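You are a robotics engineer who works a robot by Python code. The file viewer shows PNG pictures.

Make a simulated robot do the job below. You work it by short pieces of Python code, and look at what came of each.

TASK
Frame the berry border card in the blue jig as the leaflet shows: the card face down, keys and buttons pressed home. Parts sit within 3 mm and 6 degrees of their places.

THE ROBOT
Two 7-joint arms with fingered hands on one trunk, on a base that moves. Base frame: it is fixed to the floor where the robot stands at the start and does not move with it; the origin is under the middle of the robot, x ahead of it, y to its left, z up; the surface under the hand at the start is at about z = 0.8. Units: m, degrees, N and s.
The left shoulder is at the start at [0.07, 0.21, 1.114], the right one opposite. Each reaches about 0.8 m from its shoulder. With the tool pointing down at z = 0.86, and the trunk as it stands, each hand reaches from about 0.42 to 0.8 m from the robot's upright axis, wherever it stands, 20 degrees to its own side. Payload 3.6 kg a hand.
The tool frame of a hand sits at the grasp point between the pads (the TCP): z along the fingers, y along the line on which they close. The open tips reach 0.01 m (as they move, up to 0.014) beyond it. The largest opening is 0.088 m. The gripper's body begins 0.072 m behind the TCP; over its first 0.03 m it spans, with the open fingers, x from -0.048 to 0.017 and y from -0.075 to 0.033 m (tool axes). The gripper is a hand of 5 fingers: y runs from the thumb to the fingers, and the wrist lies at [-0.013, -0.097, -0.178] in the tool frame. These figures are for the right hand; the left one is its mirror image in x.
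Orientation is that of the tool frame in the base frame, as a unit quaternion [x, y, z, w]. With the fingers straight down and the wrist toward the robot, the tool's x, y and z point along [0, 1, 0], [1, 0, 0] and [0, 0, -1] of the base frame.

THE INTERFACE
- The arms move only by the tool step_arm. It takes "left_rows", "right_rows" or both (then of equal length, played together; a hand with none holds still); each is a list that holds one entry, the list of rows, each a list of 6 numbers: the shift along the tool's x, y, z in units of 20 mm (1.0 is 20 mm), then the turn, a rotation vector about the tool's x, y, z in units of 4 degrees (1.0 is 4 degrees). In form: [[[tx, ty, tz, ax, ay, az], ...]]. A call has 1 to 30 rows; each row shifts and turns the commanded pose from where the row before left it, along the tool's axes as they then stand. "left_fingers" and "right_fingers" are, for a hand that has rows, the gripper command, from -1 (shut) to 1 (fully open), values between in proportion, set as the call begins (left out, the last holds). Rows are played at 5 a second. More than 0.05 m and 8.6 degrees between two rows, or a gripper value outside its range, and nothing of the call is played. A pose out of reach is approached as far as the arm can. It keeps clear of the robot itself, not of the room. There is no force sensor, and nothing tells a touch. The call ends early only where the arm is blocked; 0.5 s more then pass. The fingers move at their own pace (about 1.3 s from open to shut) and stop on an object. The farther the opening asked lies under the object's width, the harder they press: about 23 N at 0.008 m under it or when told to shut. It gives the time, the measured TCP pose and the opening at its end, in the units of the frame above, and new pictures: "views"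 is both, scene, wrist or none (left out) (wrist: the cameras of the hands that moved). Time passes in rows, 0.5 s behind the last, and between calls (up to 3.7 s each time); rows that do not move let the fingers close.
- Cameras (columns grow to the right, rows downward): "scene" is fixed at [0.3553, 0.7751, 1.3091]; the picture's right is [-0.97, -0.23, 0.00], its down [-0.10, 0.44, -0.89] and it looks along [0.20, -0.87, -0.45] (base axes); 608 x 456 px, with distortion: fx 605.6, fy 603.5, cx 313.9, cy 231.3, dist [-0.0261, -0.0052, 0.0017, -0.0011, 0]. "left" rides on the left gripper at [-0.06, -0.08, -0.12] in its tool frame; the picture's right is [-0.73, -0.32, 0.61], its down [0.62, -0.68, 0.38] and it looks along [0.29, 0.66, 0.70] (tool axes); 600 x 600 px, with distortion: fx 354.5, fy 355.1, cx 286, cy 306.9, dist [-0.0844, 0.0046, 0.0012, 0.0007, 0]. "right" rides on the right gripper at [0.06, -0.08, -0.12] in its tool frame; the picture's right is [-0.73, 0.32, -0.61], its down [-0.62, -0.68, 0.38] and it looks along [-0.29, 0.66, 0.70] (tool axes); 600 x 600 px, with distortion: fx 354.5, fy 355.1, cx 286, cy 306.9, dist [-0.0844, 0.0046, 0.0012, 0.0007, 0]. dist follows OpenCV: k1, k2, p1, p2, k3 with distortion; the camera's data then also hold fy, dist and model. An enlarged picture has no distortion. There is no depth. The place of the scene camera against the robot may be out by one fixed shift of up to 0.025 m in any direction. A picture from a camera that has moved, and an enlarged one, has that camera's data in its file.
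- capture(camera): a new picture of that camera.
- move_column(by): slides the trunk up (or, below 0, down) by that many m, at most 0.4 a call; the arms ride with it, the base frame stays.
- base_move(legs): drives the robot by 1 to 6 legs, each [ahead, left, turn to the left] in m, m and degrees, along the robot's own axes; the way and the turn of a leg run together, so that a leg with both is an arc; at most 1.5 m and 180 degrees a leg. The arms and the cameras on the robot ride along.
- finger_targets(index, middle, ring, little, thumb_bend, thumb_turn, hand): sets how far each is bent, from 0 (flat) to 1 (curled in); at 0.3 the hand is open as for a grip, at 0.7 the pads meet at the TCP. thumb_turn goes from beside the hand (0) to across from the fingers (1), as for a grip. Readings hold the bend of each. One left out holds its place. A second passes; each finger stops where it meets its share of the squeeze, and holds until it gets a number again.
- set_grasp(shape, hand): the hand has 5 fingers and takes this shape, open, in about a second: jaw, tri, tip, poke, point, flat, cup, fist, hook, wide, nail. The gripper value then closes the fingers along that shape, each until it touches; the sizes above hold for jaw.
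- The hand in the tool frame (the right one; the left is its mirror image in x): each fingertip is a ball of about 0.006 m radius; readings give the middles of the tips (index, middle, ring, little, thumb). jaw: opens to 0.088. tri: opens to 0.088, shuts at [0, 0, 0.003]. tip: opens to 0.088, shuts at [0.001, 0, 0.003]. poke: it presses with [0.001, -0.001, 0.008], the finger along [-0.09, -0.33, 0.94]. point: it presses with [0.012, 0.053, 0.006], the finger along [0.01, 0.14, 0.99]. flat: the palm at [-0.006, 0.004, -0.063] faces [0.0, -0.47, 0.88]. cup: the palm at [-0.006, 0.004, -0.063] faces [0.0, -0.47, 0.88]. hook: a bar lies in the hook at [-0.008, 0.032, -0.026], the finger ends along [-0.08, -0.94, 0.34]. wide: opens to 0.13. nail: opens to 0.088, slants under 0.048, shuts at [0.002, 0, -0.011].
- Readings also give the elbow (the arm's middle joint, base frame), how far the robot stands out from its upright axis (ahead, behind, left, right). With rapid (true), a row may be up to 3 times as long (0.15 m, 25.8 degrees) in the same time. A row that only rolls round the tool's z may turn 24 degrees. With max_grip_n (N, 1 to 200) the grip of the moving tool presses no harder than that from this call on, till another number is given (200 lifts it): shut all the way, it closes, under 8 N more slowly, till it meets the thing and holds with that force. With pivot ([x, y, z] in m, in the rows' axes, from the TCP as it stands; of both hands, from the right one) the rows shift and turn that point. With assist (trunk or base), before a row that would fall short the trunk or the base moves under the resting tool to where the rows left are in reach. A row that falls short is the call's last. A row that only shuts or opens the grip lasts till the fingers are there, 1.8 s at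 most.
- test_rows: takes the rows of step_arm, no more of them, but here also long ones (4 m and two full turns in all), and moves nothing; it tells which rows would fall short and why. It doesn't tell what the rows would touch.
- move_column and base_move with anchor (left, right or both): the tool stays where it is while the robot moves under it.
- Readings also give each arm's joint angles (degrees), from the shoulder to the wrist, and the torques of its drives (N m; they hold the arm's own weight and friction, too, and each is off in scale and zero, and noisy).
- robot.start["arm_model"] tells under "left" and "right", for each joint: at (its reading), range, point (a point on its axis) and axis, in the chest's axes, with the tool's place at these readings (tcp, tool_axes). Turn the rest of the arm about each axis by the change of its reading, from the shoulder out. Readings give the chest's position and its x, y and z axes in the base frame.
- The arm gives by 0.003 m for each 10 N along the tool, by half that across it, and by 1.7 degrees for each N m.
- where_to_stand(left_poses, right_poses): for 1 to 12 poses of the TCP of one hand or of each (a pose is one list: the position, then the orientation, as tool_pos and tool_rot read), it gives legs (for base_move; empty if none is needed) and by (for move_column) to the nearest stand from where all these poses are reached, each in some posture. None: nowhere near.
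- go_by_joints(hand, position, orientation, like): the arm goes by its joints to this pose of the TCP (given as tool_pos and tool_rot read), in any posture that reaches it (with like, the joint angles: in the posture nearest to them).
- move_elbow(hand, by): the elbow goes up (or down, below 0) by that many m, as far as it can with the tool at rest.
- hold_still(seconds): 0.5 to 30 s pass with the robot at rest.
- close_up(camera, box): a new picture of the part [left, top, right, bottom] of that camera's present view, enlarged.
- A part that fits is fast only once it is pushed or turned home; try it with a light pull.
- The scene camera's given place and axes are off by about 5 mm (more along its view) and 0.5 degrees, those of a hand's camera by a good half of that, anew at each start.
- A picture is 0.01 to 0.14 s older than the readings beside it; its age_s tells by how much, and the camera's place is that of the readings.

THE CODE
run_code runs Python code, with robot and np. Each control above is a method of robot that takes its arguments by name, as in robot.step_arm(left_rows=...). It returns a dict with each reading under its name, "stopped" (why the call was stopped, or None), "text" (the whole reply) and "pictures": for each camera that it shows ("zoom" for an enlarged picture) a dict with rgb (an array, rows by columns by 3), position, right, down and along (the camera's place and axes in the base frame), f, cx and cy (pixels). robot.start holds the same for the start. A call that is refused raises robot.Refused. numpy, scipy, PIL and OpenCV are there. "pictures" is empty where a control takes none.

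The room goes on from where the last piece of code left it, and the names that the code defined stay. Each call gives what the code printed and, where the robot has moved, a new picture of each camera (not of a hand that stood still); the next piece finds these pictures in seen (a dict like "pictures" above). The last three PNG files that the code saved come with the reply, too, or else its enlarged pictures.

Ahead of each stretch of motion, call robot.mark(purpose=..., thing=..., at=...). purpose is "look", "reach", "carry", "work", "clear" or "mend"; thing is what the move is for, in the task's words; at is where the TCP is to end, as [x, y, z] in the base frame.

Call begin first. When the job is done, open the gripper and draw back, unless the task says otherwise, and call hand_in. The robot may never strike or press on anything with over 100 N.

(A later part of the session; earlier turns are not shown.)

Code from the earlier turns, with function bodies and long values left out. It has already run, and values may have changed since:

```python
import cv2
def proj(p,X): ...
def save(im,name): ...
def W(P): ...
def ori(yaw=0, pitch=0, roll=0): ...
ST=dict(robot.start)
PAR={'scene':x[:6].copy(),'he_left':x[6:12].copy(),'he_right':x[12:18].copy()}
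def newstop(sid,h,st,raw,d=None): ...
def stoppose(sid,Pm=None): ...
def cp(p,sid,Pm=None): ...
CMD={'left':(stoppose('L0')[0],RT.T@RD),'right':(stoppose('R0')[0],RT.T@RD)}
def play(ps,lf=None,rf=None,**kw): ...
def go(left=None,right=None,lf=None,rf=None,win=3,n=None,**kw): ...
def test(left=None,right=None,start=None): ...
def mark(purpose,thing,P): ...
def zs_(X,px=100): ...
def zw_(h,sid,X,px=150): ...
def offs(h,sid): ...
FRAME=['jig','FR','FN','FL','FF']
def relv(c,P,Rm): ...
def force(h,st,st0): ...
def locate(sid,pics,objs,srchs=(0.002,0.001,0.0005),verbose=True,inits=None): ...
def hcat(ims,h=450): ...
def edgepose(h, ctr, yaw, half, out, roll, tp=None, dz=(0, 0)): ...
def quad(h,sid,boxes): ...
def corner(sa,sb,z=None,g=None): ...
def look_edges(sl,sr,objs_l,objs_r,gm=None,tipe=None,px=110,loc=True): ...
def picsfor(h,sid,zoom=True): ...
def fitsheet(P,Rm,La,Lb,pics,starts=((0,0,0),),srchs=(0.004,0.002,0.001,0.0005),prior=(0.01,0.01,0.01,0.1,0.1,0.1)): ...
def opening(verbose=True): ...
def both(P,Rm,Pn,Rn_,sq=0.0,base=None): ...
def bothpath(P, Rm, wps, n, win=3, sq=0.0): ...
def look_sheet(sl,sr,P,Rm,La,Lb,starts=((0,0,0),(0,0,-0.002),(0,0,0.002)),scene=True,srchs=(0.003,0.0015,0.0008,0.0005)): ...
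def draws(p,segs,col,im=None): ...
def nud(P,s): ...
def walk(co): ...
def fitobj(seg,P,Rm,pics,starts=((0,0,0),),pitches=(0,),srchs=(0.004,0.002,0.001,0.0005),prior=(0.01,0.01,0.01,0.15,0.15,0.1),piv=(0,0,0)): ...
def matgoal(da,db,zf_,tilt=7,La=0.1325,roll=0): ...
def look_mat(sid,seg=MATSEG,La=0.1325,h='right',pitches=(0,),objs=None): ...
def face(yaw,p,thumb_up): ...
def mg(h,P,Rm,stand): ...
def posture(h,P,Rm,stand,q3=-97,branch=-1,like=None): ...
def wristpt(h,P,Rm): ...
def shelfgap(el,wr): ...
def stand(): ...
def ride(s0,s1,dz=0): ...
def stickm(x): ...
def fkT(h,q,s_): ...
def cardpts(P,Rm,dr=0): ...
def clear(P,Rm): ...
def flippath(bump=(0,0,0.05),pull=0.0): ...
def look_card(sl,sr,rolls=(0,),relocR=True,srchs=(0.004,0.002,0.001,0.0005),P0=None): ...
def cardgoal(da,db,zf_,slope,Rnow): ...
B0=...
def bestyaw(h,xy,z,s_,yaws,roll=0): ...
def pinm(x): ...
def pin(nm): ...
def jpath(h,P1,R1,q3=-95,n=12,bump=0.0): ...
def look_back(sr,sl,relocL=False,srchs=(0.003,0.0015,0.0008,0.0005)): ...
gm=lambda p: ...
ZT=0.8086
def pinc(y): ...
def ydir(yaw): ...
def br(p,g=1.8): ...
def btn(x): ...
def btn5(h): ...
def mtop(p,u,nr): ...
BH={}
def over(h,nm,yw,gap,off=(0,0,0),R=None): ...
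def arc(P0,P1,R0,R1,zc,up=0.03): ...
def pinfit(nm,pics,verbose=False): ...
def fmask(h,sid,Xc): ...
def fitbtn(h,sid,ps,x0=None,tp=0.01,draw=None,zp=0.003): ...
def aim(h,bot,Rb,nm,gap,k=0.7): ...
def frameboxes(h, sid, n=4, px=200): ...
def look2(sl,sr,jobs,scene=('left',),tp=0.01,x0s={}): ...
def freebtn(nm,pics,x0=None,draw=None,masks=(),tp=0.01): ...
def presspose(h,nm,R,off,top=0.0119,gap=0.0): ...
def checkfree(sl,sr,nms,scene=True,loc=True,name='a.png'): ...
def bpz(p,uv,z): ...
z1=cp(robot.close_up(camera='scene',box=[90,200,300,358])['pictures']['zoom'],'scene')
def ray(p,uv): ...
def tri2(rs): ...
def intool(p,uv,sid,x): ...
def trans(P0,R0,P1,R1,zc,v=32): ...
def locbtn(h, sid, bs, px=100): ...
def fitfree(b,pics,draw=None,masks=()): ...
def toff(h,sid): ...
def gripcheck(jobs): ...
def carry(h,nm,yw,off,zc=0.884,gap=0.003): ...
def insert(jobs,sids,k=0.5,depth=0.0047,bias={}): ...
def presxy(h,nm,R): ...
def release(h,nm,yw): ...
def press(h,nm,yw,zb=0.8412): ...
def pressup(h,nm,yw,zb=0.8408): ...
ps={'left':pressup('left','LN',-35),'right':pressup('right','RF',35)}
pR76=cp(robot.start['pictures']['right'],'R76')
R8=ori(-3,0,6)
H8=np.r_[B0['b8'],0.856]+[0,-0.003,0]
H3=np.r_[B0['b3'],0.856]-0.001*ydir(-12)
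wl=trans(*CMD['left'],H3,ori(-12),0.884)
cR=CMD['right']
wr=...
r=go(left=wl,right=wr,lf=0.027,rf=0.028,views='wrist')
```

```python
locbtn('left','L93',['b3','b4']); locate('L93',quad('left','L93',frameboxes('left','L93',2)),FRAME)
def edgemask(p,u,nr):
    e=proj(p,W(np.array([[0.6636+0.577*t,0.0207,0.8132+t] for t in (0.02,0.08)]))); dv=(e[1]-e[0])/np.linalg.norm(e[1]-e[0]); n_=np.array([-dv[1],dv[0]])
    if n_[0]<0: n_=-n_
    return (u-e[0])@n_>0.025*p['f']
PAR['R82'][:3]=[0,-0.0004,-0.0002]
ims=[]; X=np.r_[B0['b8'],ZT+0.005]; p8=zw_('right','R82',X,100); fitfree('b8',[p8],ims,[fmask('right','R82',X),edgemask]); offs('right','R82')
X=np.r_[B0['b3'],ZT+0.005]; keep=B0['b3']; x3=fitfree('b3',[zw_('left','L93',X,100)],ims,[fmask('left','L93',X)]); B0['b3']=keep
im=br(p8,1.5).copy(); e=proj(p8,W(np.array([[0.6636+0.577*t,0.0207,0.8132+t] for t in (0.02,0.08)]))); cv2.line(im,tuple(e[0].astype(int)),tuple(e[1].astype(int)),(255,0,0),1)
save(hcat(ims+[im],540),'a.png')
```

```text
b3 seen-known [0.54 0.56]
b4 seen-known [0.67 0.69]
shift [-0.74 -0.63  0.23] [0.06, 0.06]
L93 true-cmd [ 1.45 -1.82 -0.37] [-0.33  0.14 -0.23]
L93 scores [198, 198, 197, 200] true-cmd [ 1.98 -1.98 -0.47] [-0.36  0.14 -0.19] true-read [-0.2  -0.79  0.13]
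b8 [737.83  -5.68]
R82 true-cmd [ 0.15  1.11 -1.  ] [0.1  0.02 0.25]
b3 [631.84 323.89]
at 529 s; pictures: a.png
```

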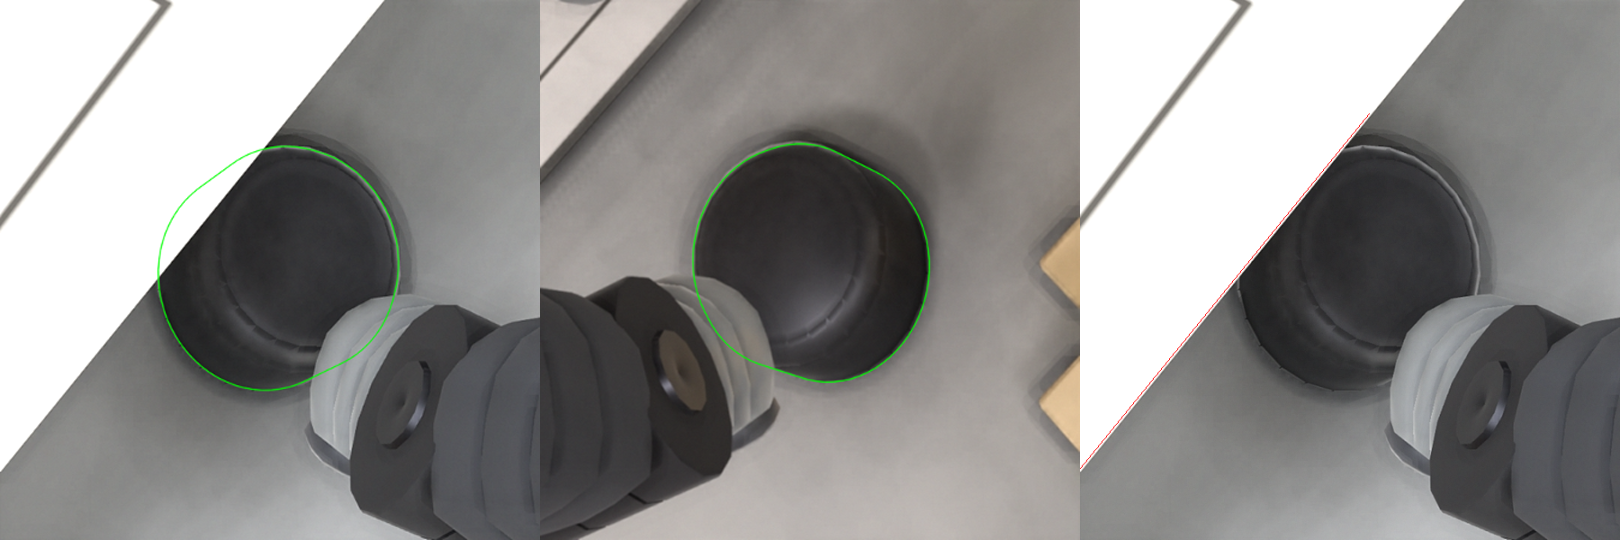

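```python
PL=np.r_[x3,0.8187]-0.0008*ydir(-12)-toff('left','L93'); PR=np.r_[np.array(B0['b8'])-(R8@np.array([0,0.0003,0.003]))[:2],0.8189]-toff('right','R82')
mark('reach','buttons',PL)
r=go(left=[(PL+[0,0,0.018],ori(-12),10),(PL,ori(-12),6)],right=[(PR+[0,0,0.018],R8,10),(PR,R8,6)],win=2,views='wrist')
newstop('L94','left',ST,r['pictures']['left'],PAR['L93'].copy()); newstop('R83','right',ST,r['pictures']['right'],PAR['R82'].copy())
locate('L94',quad('left','L94',frameboxes('left','L94',2)),FRAME)
ims=[]
X=np.r_[B0['b3'],ZT+0.005]; keep=B0['b3']; x=fitfree('b3',[zw_('left','L94',X,140)],ims,[fmask('left','L94',X)]); B0['b3']=keep
P,Rm=stoppose('L94'); print('left in tool',np.round(Rm.T@(np.r_[x,ZT]-P)*1000,2),np.round(np.array(ST['left_fingertips'])[[0,1,4]]*1000,1).tolist())
X=np.r_[B0['b8'],ZT+0.005]; p8=zw_('right','R83',X,140); keep=B0['b8']; x=fitfree('b8',[p8],ims,[fmask('right','R83',X),edgemask]); B0['b8']=keep
P,Rm=stoppose('R83'); print('right',np.round(P*1000,1),'in tool',np.round(Rm.T@(np.r_[x,ZT]-P)*1000,2),np.round(np.array(ST['right_fingertips'])[[0,1,4]]*1000,1).tolist())
save(hcat(ims+[br(zs_(np.r_[B0['b3'],ZT+0.02],100),1.4)],540),'a.png')
```

```text
left cmd [629.1 326.  819.2] d [ 2.4 -1.   0. ] dr [-0.41  0.06 -0.23] w 25.8 q [ 71  27 -85  53  78 -39   1]
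right cmd [737.4  -7.1 819.9] d [ 0.5  0.7 -0.4] dr [ 0.13 -0.14  0.24] w 27.9 q [  80   22 -106   51   61  -43   69]
L94 scores [75, 75, 130, 129] true-cmd [ 2.07 -0.79  0.12] [-0.42  0.05 -0.23] true-read [-0.38  0.17  0.09]
b3 [631.88 323.7 ]
left in tool [-1.27  1.04 10.7 ] [[-6.4, 19.5, 4.1], [7.6, 17.7, 3.3], [0.4, -20.6, 2.5]]
b8 [738.51  -6.14]
right [737.8  -6.8 819.3] in tool [-0.45  0.6  10.71] [[7.2, 19.9, 4.2], [-7.0, 19.7, 3.3], [-0.4, -20.9, 3.1]]
at 530 s; pictures: scene, right, left, a.png
```

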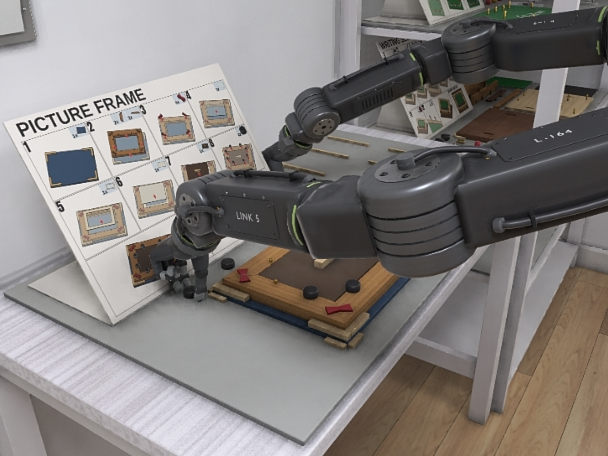

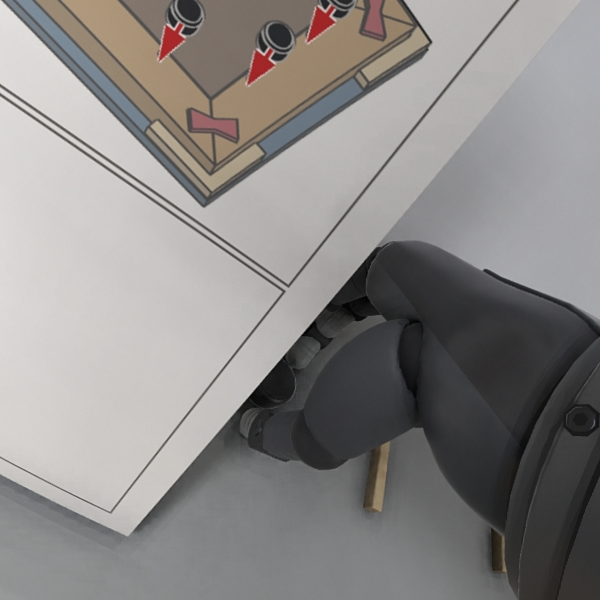

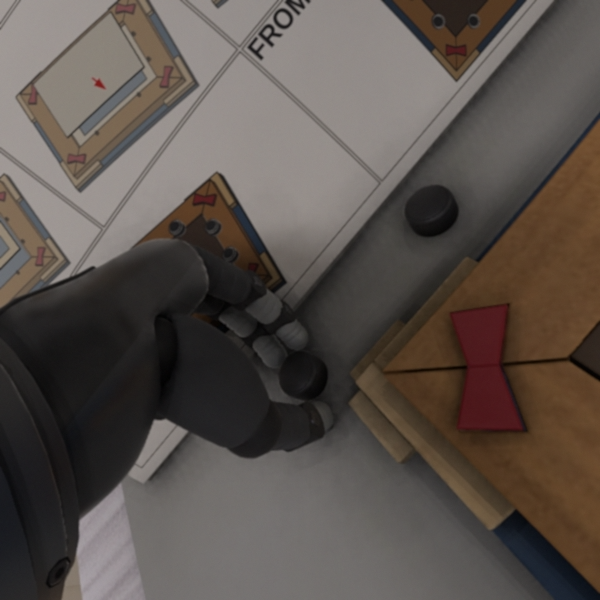

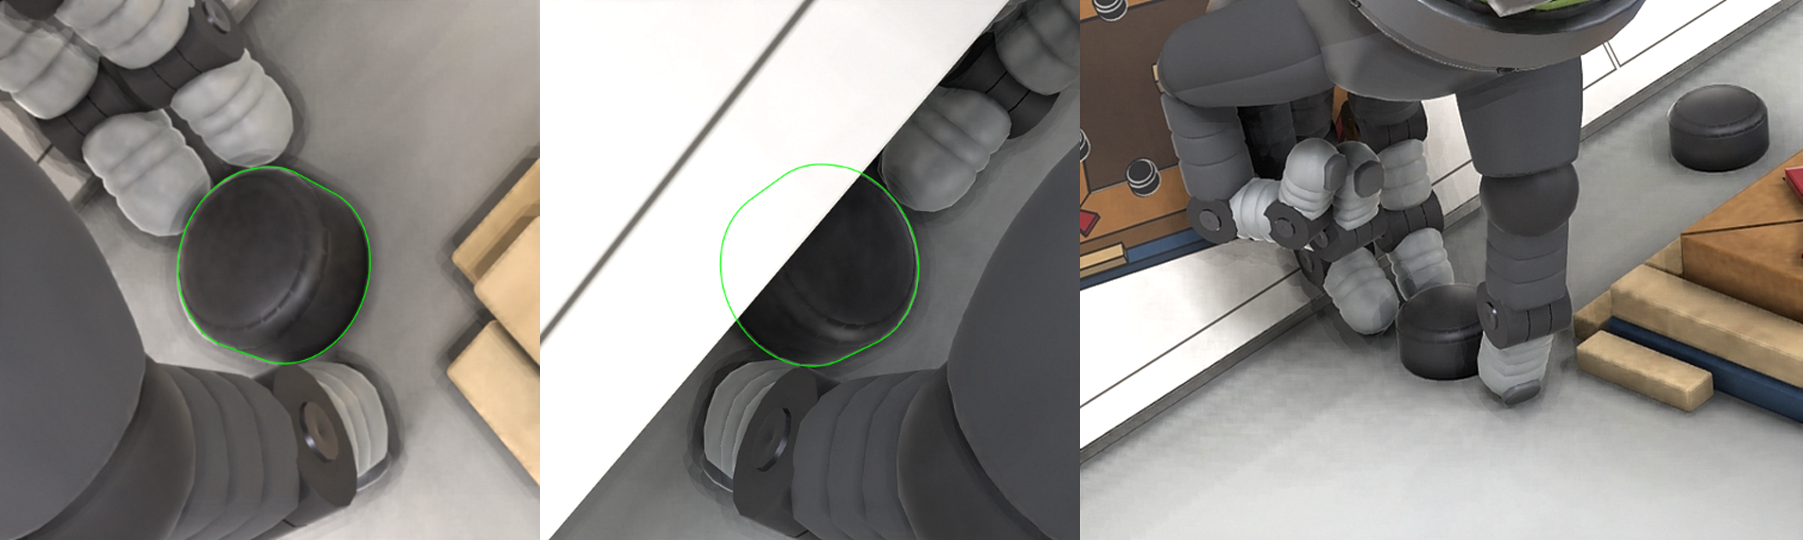

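```python
gl=(CMD['left'][0]+CMD['left'][1]@np.array([-0.001,0.0003,0.0009]),CMD['left'][1]); gr=(CMD['right'][0]-[0,0,0.001],CMD['right'][1])
r=play({'left':[gl]*3,'right':[gr]*3},lf=0.0145,rf=0.0145,views='wrist')
newstop('L95','left',ST,r['pictures']['left'],PAR['L94'].copy()); newstop('R84','right',ST,r['pictures']['right'],PAR['R83'].copy())
locate('L95',quad('left','L95',frameboxes('left','L95',2)),FRAME)
ims=gripcheck((('left','L95','b3'),))
X=np.r_[B0['b8'],ZT+0.005]; p8=zw_('right','R84',X,130); keep=B0['b8']; x=fitfree('b8',[p8],ims,[fmask('right','R84',X),edgemask]); B0['b8']=keep
P,Rm=stoppose('R84'); BH['right']=Rm.T@(np.r_[x,ZT]-P); print('right',np.round(P*1000,1),'in tool',np.round(BH['right']*1000,2),np.round(np.array(ST['right_fingertips'])[[0,1,4]]*1000,1).tolist())
save(hcat(ims+[br(zs_(np.r_[B0['b3'],ZT+0.01],70),1.4)],540),'a.png')
```

```text
left cmd [629.2 325.  818.3] d [ 2.7 -0.3  0.6] dr [-0.4  -0.11 -0.23] w 15.4 q [ 71  26 -85  53  78 -39   2]
right cmd [737.4  -7.1 818.9] d [ 1.4  0.8 -0.7] dr [0.18 0.12 0.16] w 19.4 q [  80   21 -106   51   61  -43   69]
L95 scores [159, 162, 95, 160] true-cmd [ 2.89 -0.29  0.98] [-0.38 -0.11 -0.13] true-read [0.17 0.04 0.35]
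b3 [632.33 323.86]
left button in tool [-0.69  0.42 10.65] [[-6.8, 13.7, 4.3], [8.0, 13.2, 2.6], [-0.3, -13.1, 2.1]]
b8 [739.52  -6.79]
right [738.8  -6.7 818. ] in tool [-1.06  0.78  9.34] [[7.6, 14.1, 3.0], [-7.8, 14.4, 1.8], [-0.3, -12.7, 2.0]]
at 532 s; pictures: scene, right, left, a.png
```

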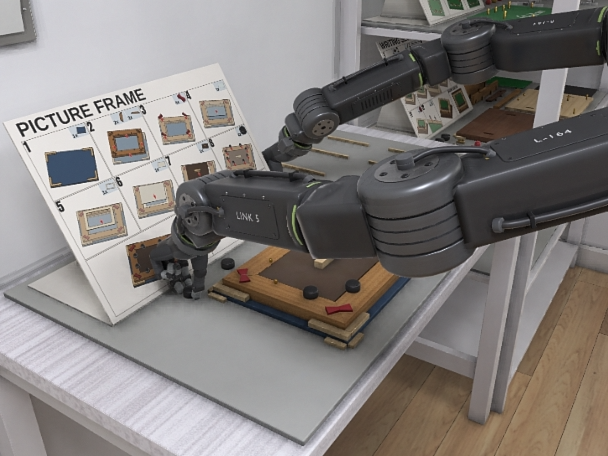

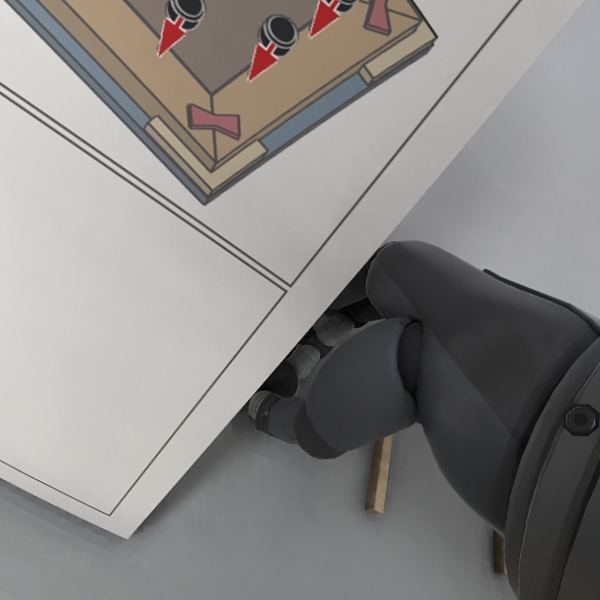

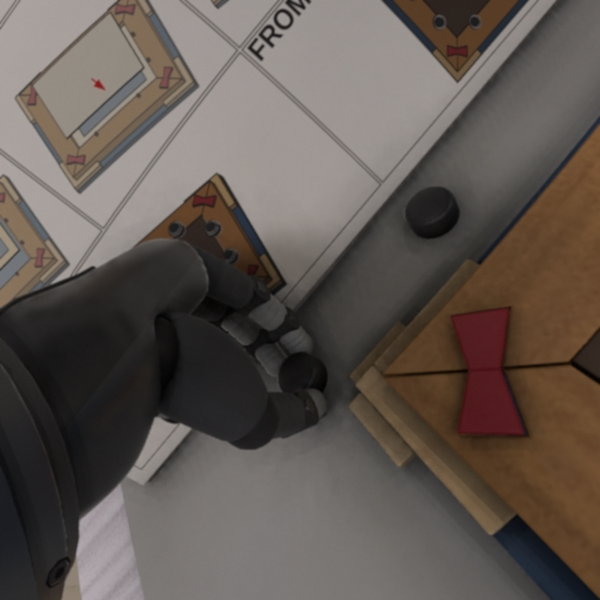

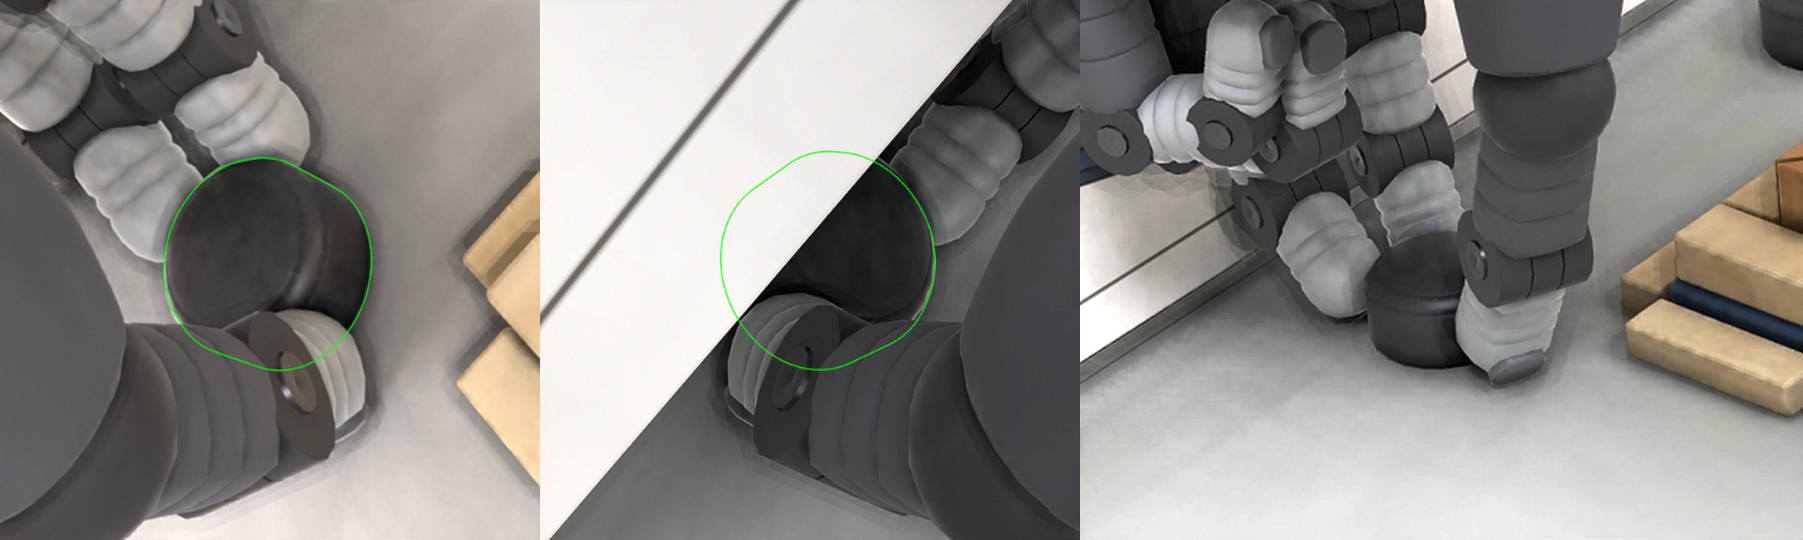

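```python
wl=carry('left','LF',-35,(0.0008,-0.0009,-0.0010))
cR=CMD['right']; RR=ori(35,0,5); P1=over('right','FRp',35,0.0035,(0.001,0.001,-0.0003),R=RR)
wr=[(cR[0]+[0,0,0.012],R8,8),(cR[0]+[-0.006,-0.003,0.036],R8,16),(np.array([0.70,-0.013,0.88]),R8,24,7),(np.array([0.615,-0.008,0.884]),ori(3,0,6),30,7),(np.r_[P1[:2]+[0.004,-0.02],0.884],ori(33,0,5),30,7),(np.r_[P1[:2],0.876],RR,14,7),(P1+[0,0,0.008],RR,9),(P1,RR,5)]
mark('carry','buttons',wl[-1][0])
r=go(left=wl,right=wr,views='wrist')
newstop('L96','left',ST,r['pictures']['left']); newstop('R85','right',ST,r['pictures']['right'])
RS=look2('L96','R85',{'left':'LF','right':'FRp'})
```

```text
left cmd [519.5 265.1 855.6] d [ 0.6 -1.8 -0. ] dr [-0.14  0.18 -0.16] w 15.6 q [ 73  45 -88  92  79 -43  -2]
right cmd [561.5 120.5 854.1] d [-0.4  3.1 -0.6] dr [ 0.08 -0.   -0.02] w 16.4 q [  88   25 -111   92   53  -43   68]
L96 scores [177, 172, 178, 132] true-cmd [ 1.03 -1.73 -0.74] [-0.17  0.2  -0.27] true-read [ 0.45  0.07 -0.74]
R85 scores [179, 158, 115, 171] true-cmd [ 0.1   1.9  -0.44] [ 0.17 -0.02  0.  ] true-read [ 0.54 -1.2   0.2 ]
sil [520.39 262.34 844.15   1.52   3.48] n [38, 42, 34] med 0.10 mm inl 0.82
left bottom [520.19 262.42 844.15] tilt [0.9 2. ] in tool [-0.87  0.29 10.71] axis in tool [0.2 2.1]
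    LF bottom-pinbase [-0.02 -0.94  9.51] tips [[-7.5, 13.2, 3.3], [6.5, 13.2, 2.8], [-0.1, -15.2, 2.0]]
sil [562.82 122.79 842.56   1.04   5.45] n [37, 54] med 0.07 mm inl 0.91
right bottom [562.52 122.85 842.57] tilt [0.6 3.1] in tool [-1.14  0.99 11.08] axis in tool [2.8 2.3]
    FRp bottom-pinbase [-0.77  1.11  7.92] tips [[8.1, 13.0, 2.7], [-7.2, 15.6, 3.2], [-1.4, -13.7, 2.5]]
at 536 s; pictures: scene, right, left, a.png
```

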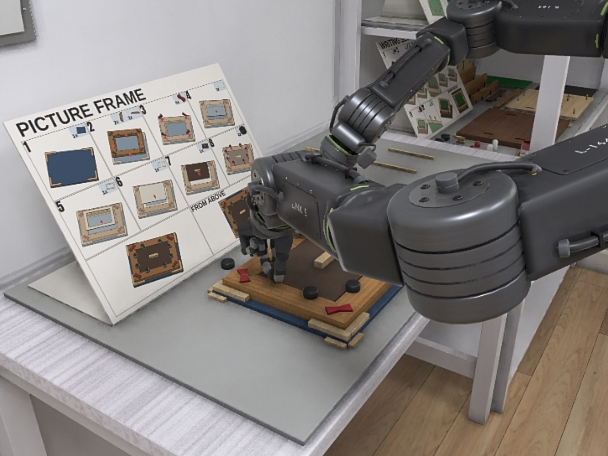

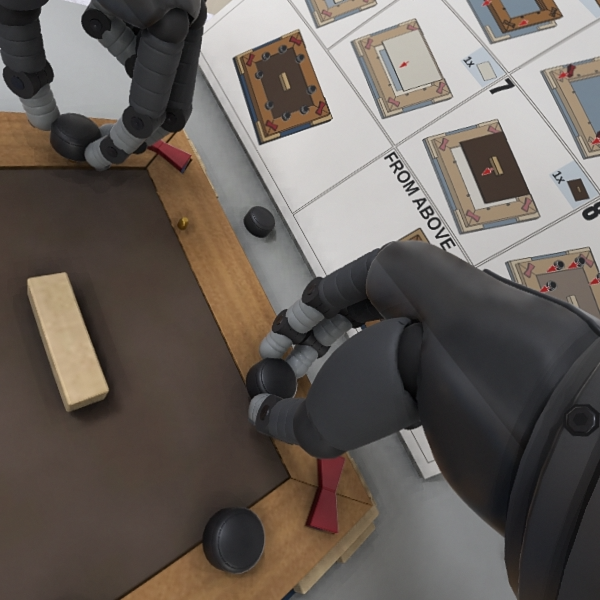

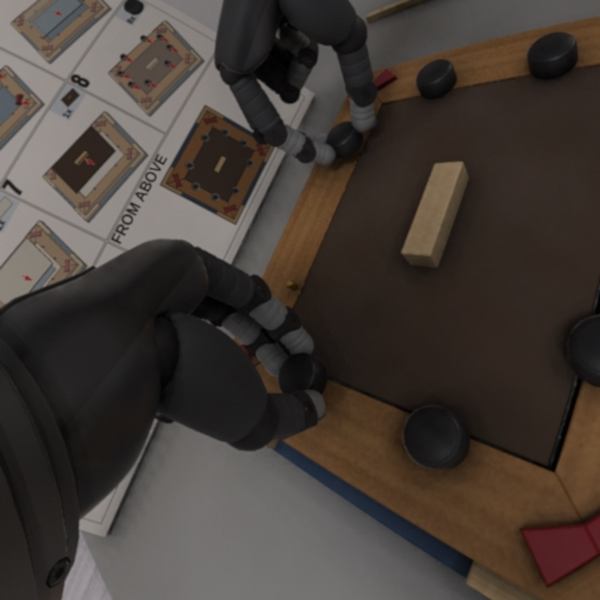

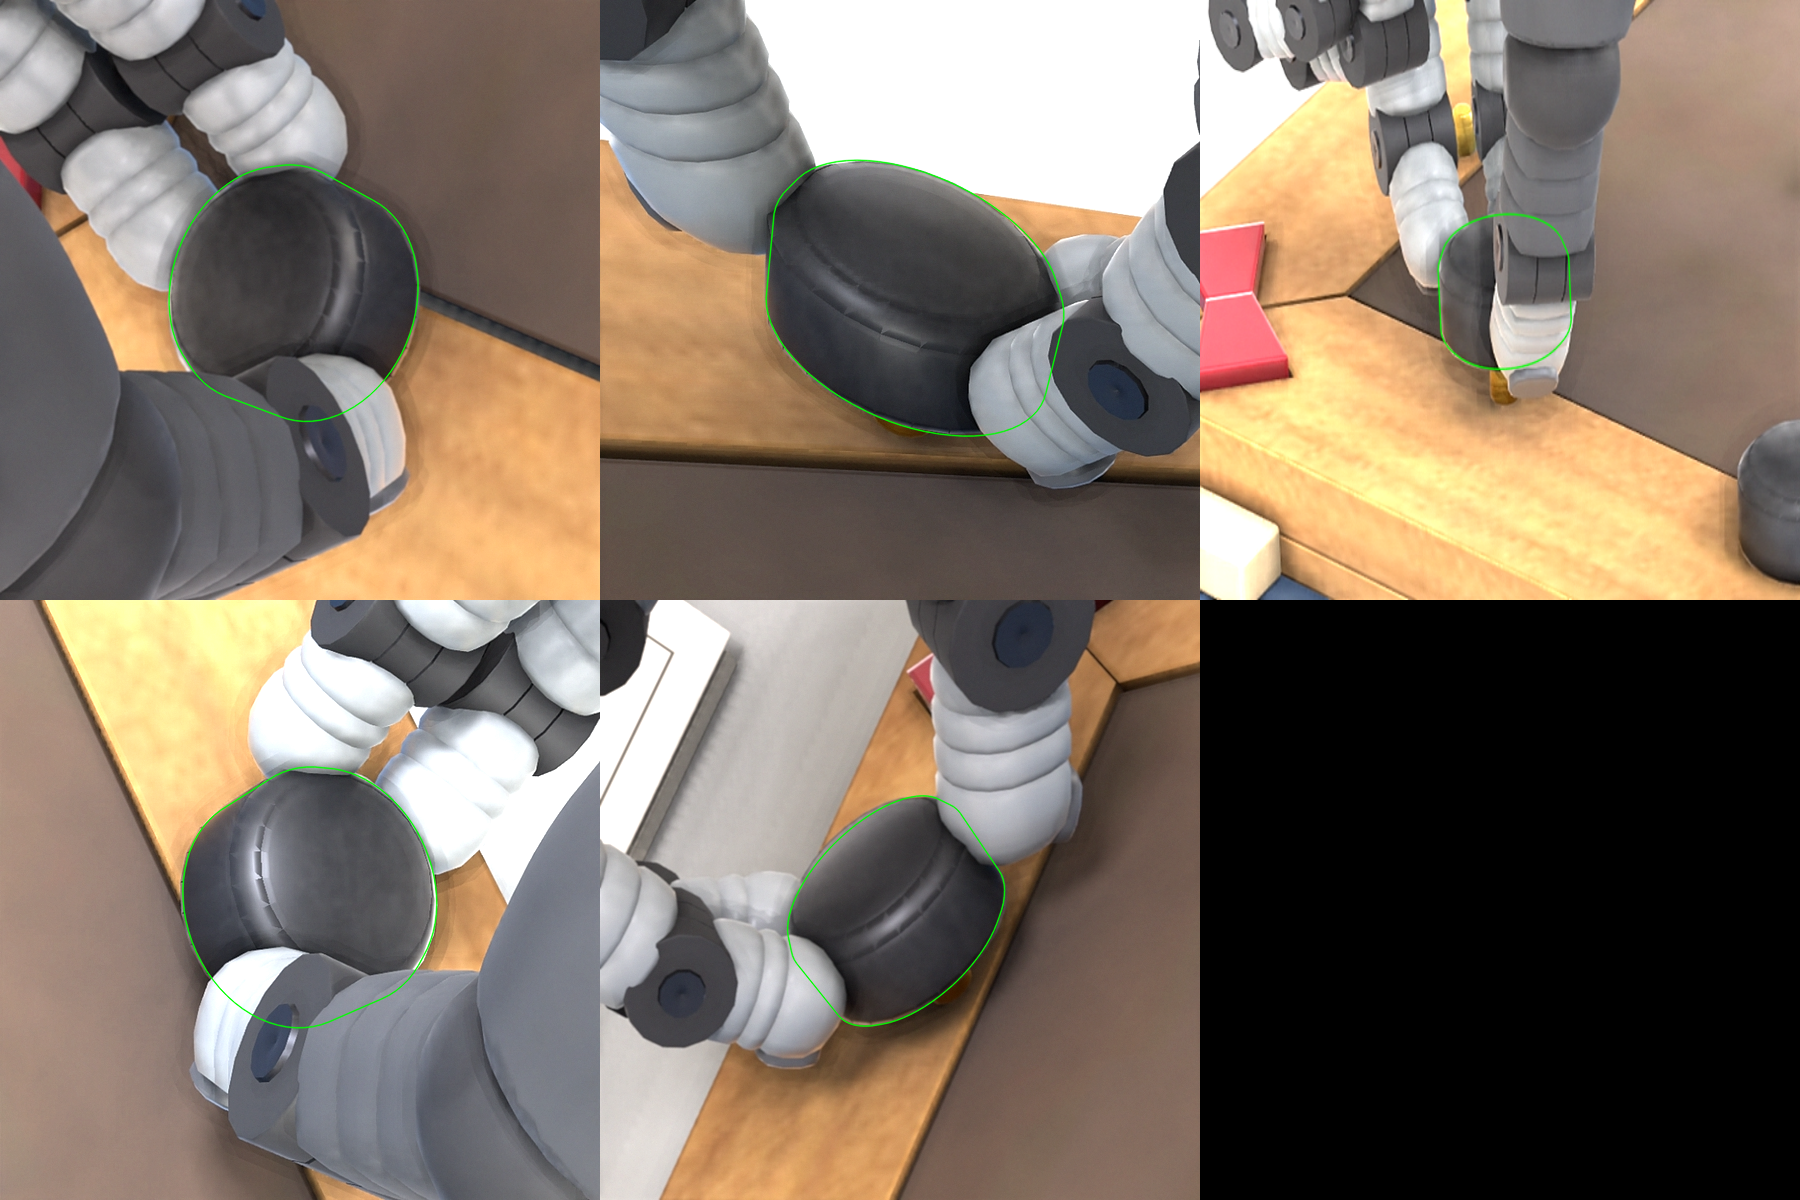

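```python
st0=dict(ST); ps=insert({'left':'LF','right':'FRp'},{'left':'L96','right':'R85'},k=0.4,depth=0.0043,bias={'right':(0.0001,-0.0002,0)})
mark('carry','buttons',ps['left'][-1][0])
r=play(ps,views='wrist')
newstop('L97','left',ST,r['pictures']['left'],PAR['L96'].copy()); newstop('R86','right',ST,r['pictures']['right'],PAR['R85'].copy())
for h in ps: print(h,'F',np.round(force(h,ST,st0)[0],1))
RS=look2('L97','R86',{'left':'LF','right':'FRp'})
```

```text
left cmd [519.3 266.1 848.1] d [ 0.3 -1.6  0.3] dr [-0.49  0.01 -0.17] w 15.3 q [ 72  45 -89  91  78 -40  -3]
right cmd [562.1 119.2 848.2] d [ 0.5  2.1 -1.9] dr [0.33 0.16 0.03] w 16.9 q [  87   25 -112   91   50  -42   70]
left F [ 0.9 -0.7 -0.4]
right F [-5.1 -1.5  2.9]
L97 scores [164, 164, 164, 125] true-cmd [ 0.65 -1.7  -0.79] [-0.46  0.05 -0.27] true-read [ 0.35 -0.13 -1.12]
R86 scores [189, 176, 77, 191] true-cmd [ 0.66  1.54 -1.3 ] [0.45 0.18 0.17] true-read [ 0.19 -0.59  0.61]
sil [519.7  263.15 836.4    0.28   1.32] n [37, 43, 34] med 0.12 mm inl 0.87
left bottom [519.63 263.17 836.4 ] tilt [0.2 0.8] in tool [-1.13  0.21 10.89] axis in tool [0.1 1.8]
    LF bottom-pinbase [-0.58 -0.19  1.75] tips [[-6.6, 14.0, 4.2], [6.5, 13.2, 2.8], [-0.1, -15.2, 2.0]]
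sil [563.61 121.17 835.76   6.27   5.02] n [36, 49] med 0.08 mm inl 0.95
right bottom [563.33 121.53 835.78] tilt [3.6 2.9] in tool [-0.6   0.7  11.12] axis in tool [-0.   1.3]
    FRp bottom-pinbase [ 0.05 -0.22  1.14] tips [[6.2, 12.5, 3.2], [-7.1, 14.7, 3.6], [-1.4, -13.7, 2.5]]
at 539 s; pictures: scene, right, left, a.png
```

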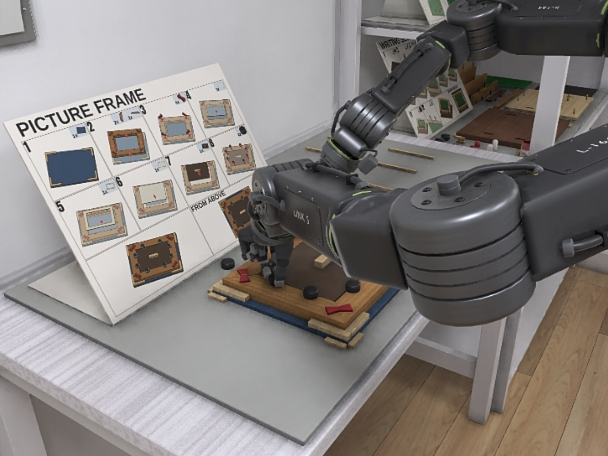

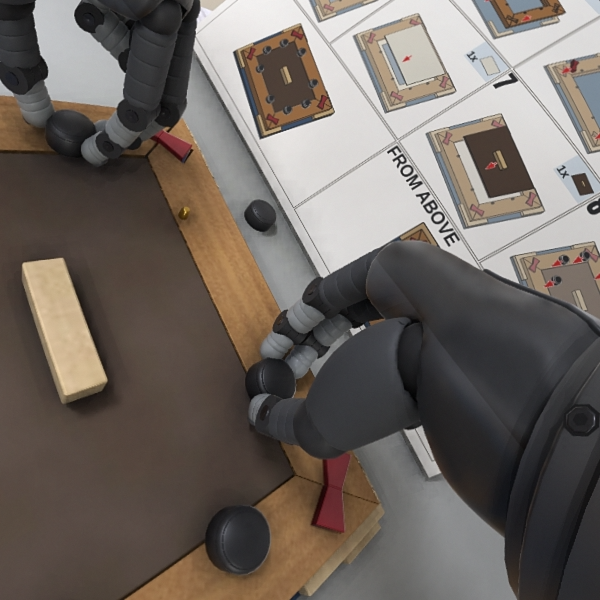

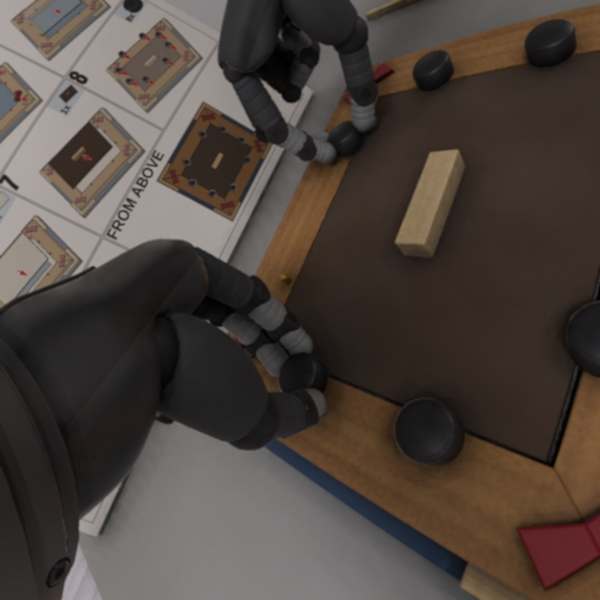

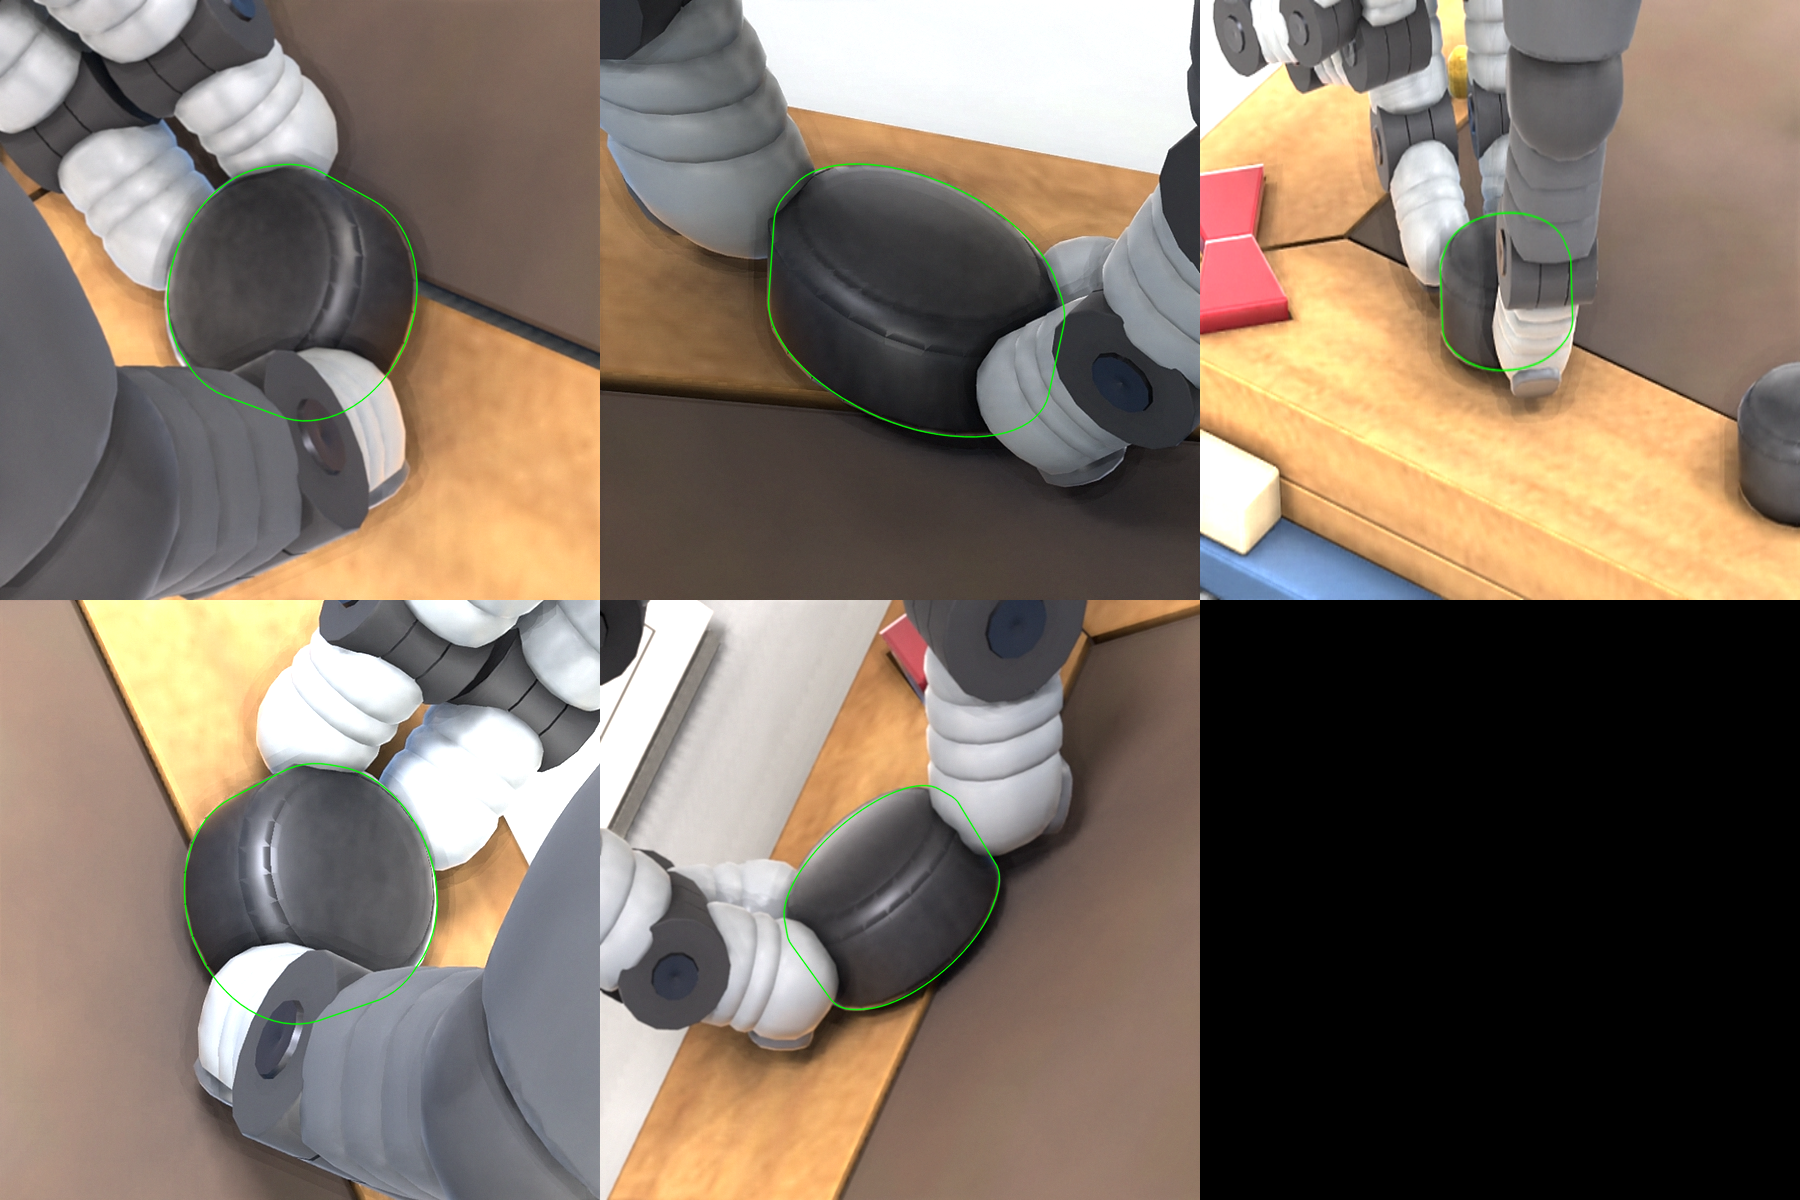

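```python
ps={'left':release('left','LF',-35),'right':release('right','FRp',35)}
mark('clear','buttons',ps['left'][-1][0])
r=play(ps,lf=0.026,rf=0.026,views='wrist')
newstop('L98','left',ST,r['pictures']['left'],PAR['L96'].copy()); newstop('R87','right',ST,r['pictures']['right'],PAR['R85'].copy())
o=checkfree('L98','R87',{'LF':['left','right','scene'],'FRp':['right','left']},name='b.png')
ok=all(np.linalg.norm((o[k_][0]-pin(k_))[:2])<0.0012 and (o[k_][0]-pin(k_))[2]<0.0018 for k_ in o)
if ok:
    ps={'left':pressup('left','LF',-35),'right':pressup('right','FRp',35)}
    mark('work','buttons',ps['left'][8][0])
    r=play(ps,lf=0.0,rf=0.0,views='wrist')
    newstop('L99','left',ST,r['pictures']['left'],PAR['L98'].copy()); newstop('R88','right',ST,r['pictures']['right'],PAR['R87'].copy())
    o=checkfree('L99','R88',{'LF':['left','right','scene'],'FRp':['right','left']})
```

```text
left cmd [521.  270.9 862.5] d [ 1.4 -0.2 -1.4] dr [-0.46  0.23 -0.27] w 24.3 q [ 73  45 -88  91  80 -43  -4]
right cmd [563.5 114.4 862.5] d [ 0.5  1.4 -0.7] dr [ 0.4   0.11 -0.11] w 26.7 q [  90   24 -112   93   51  -47   69]
L98 scores [171, 107, 105, 165] true-cmd [ 0.73 -0.93 -1.2 ] [-0.43  0.22 -0.29] true-read [-0.67 -0.78  0.2 ]
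R87 scores [158, 106, 140, 131] true-cmd [ 0.19  1.18 -0.73] [0.32 0.11 0.04] true-read [-0.31 -0.26 -0.03]
sil [519.86 263.1  835.58   0.93   3.33] n [72, 72, 57] med 0.08 mm inl 0.89
LF bottom-pinbase [-0.53 -0.21  0.93] tilt [0.5 1.9]
sil [563.59 121.37 835.38  -0.39  -1.67] n [72, 72] med 0.08 mm inl 0.99
FRp bottom-pinbase [ 0.4  -0.39  0.73] tilt [-0.2 -1. ]
left cmd [521.  270.9 866. ] d [ 0.2 -0.1  0.4] dr [-0.46  0.23 -0.27] w 0.0 q [ 73  45 -87  91  80 -44  -4]
right cmd [563.5 114.4 866. ] d [1.2 1.7 0.1] dr [ 0.4   0.11 -0.11] w 0.0 q [  90   24 -112   93   52  -47   68]
L99 scores [180, 128, 181, 135] true-cmd [ 0.43 -0.65 -0.74] [-0.39  0.18 -0.2 ] true-read [ 0.2  -0.51 -1.14]
R88 scores [180, 166, 94, 130] true-cmd [1.08 0.61 0.25] [0.4  0.09 0.08] true-read [-0.08 -1.06  0.15]
sil [520.16 263.03 834.35  -0.43   0.83] n [56, 72, 72] med 0.12 mm inl 0.92
LF bottom-pinbase [-0.09 -0.35 -0.3 ] tilt [-0.2  0.5]
sil [563.32 121.24 834.09  -0.14  -3.46] n [56, 72] med 0.10 mm inl 0.86
FRp bottom-pinbase [ 0.23 -0.51 -0.55] tilt [-0.1 -2. ]
at 549 s; pictures: scene, right, left, b.png, a.png
```

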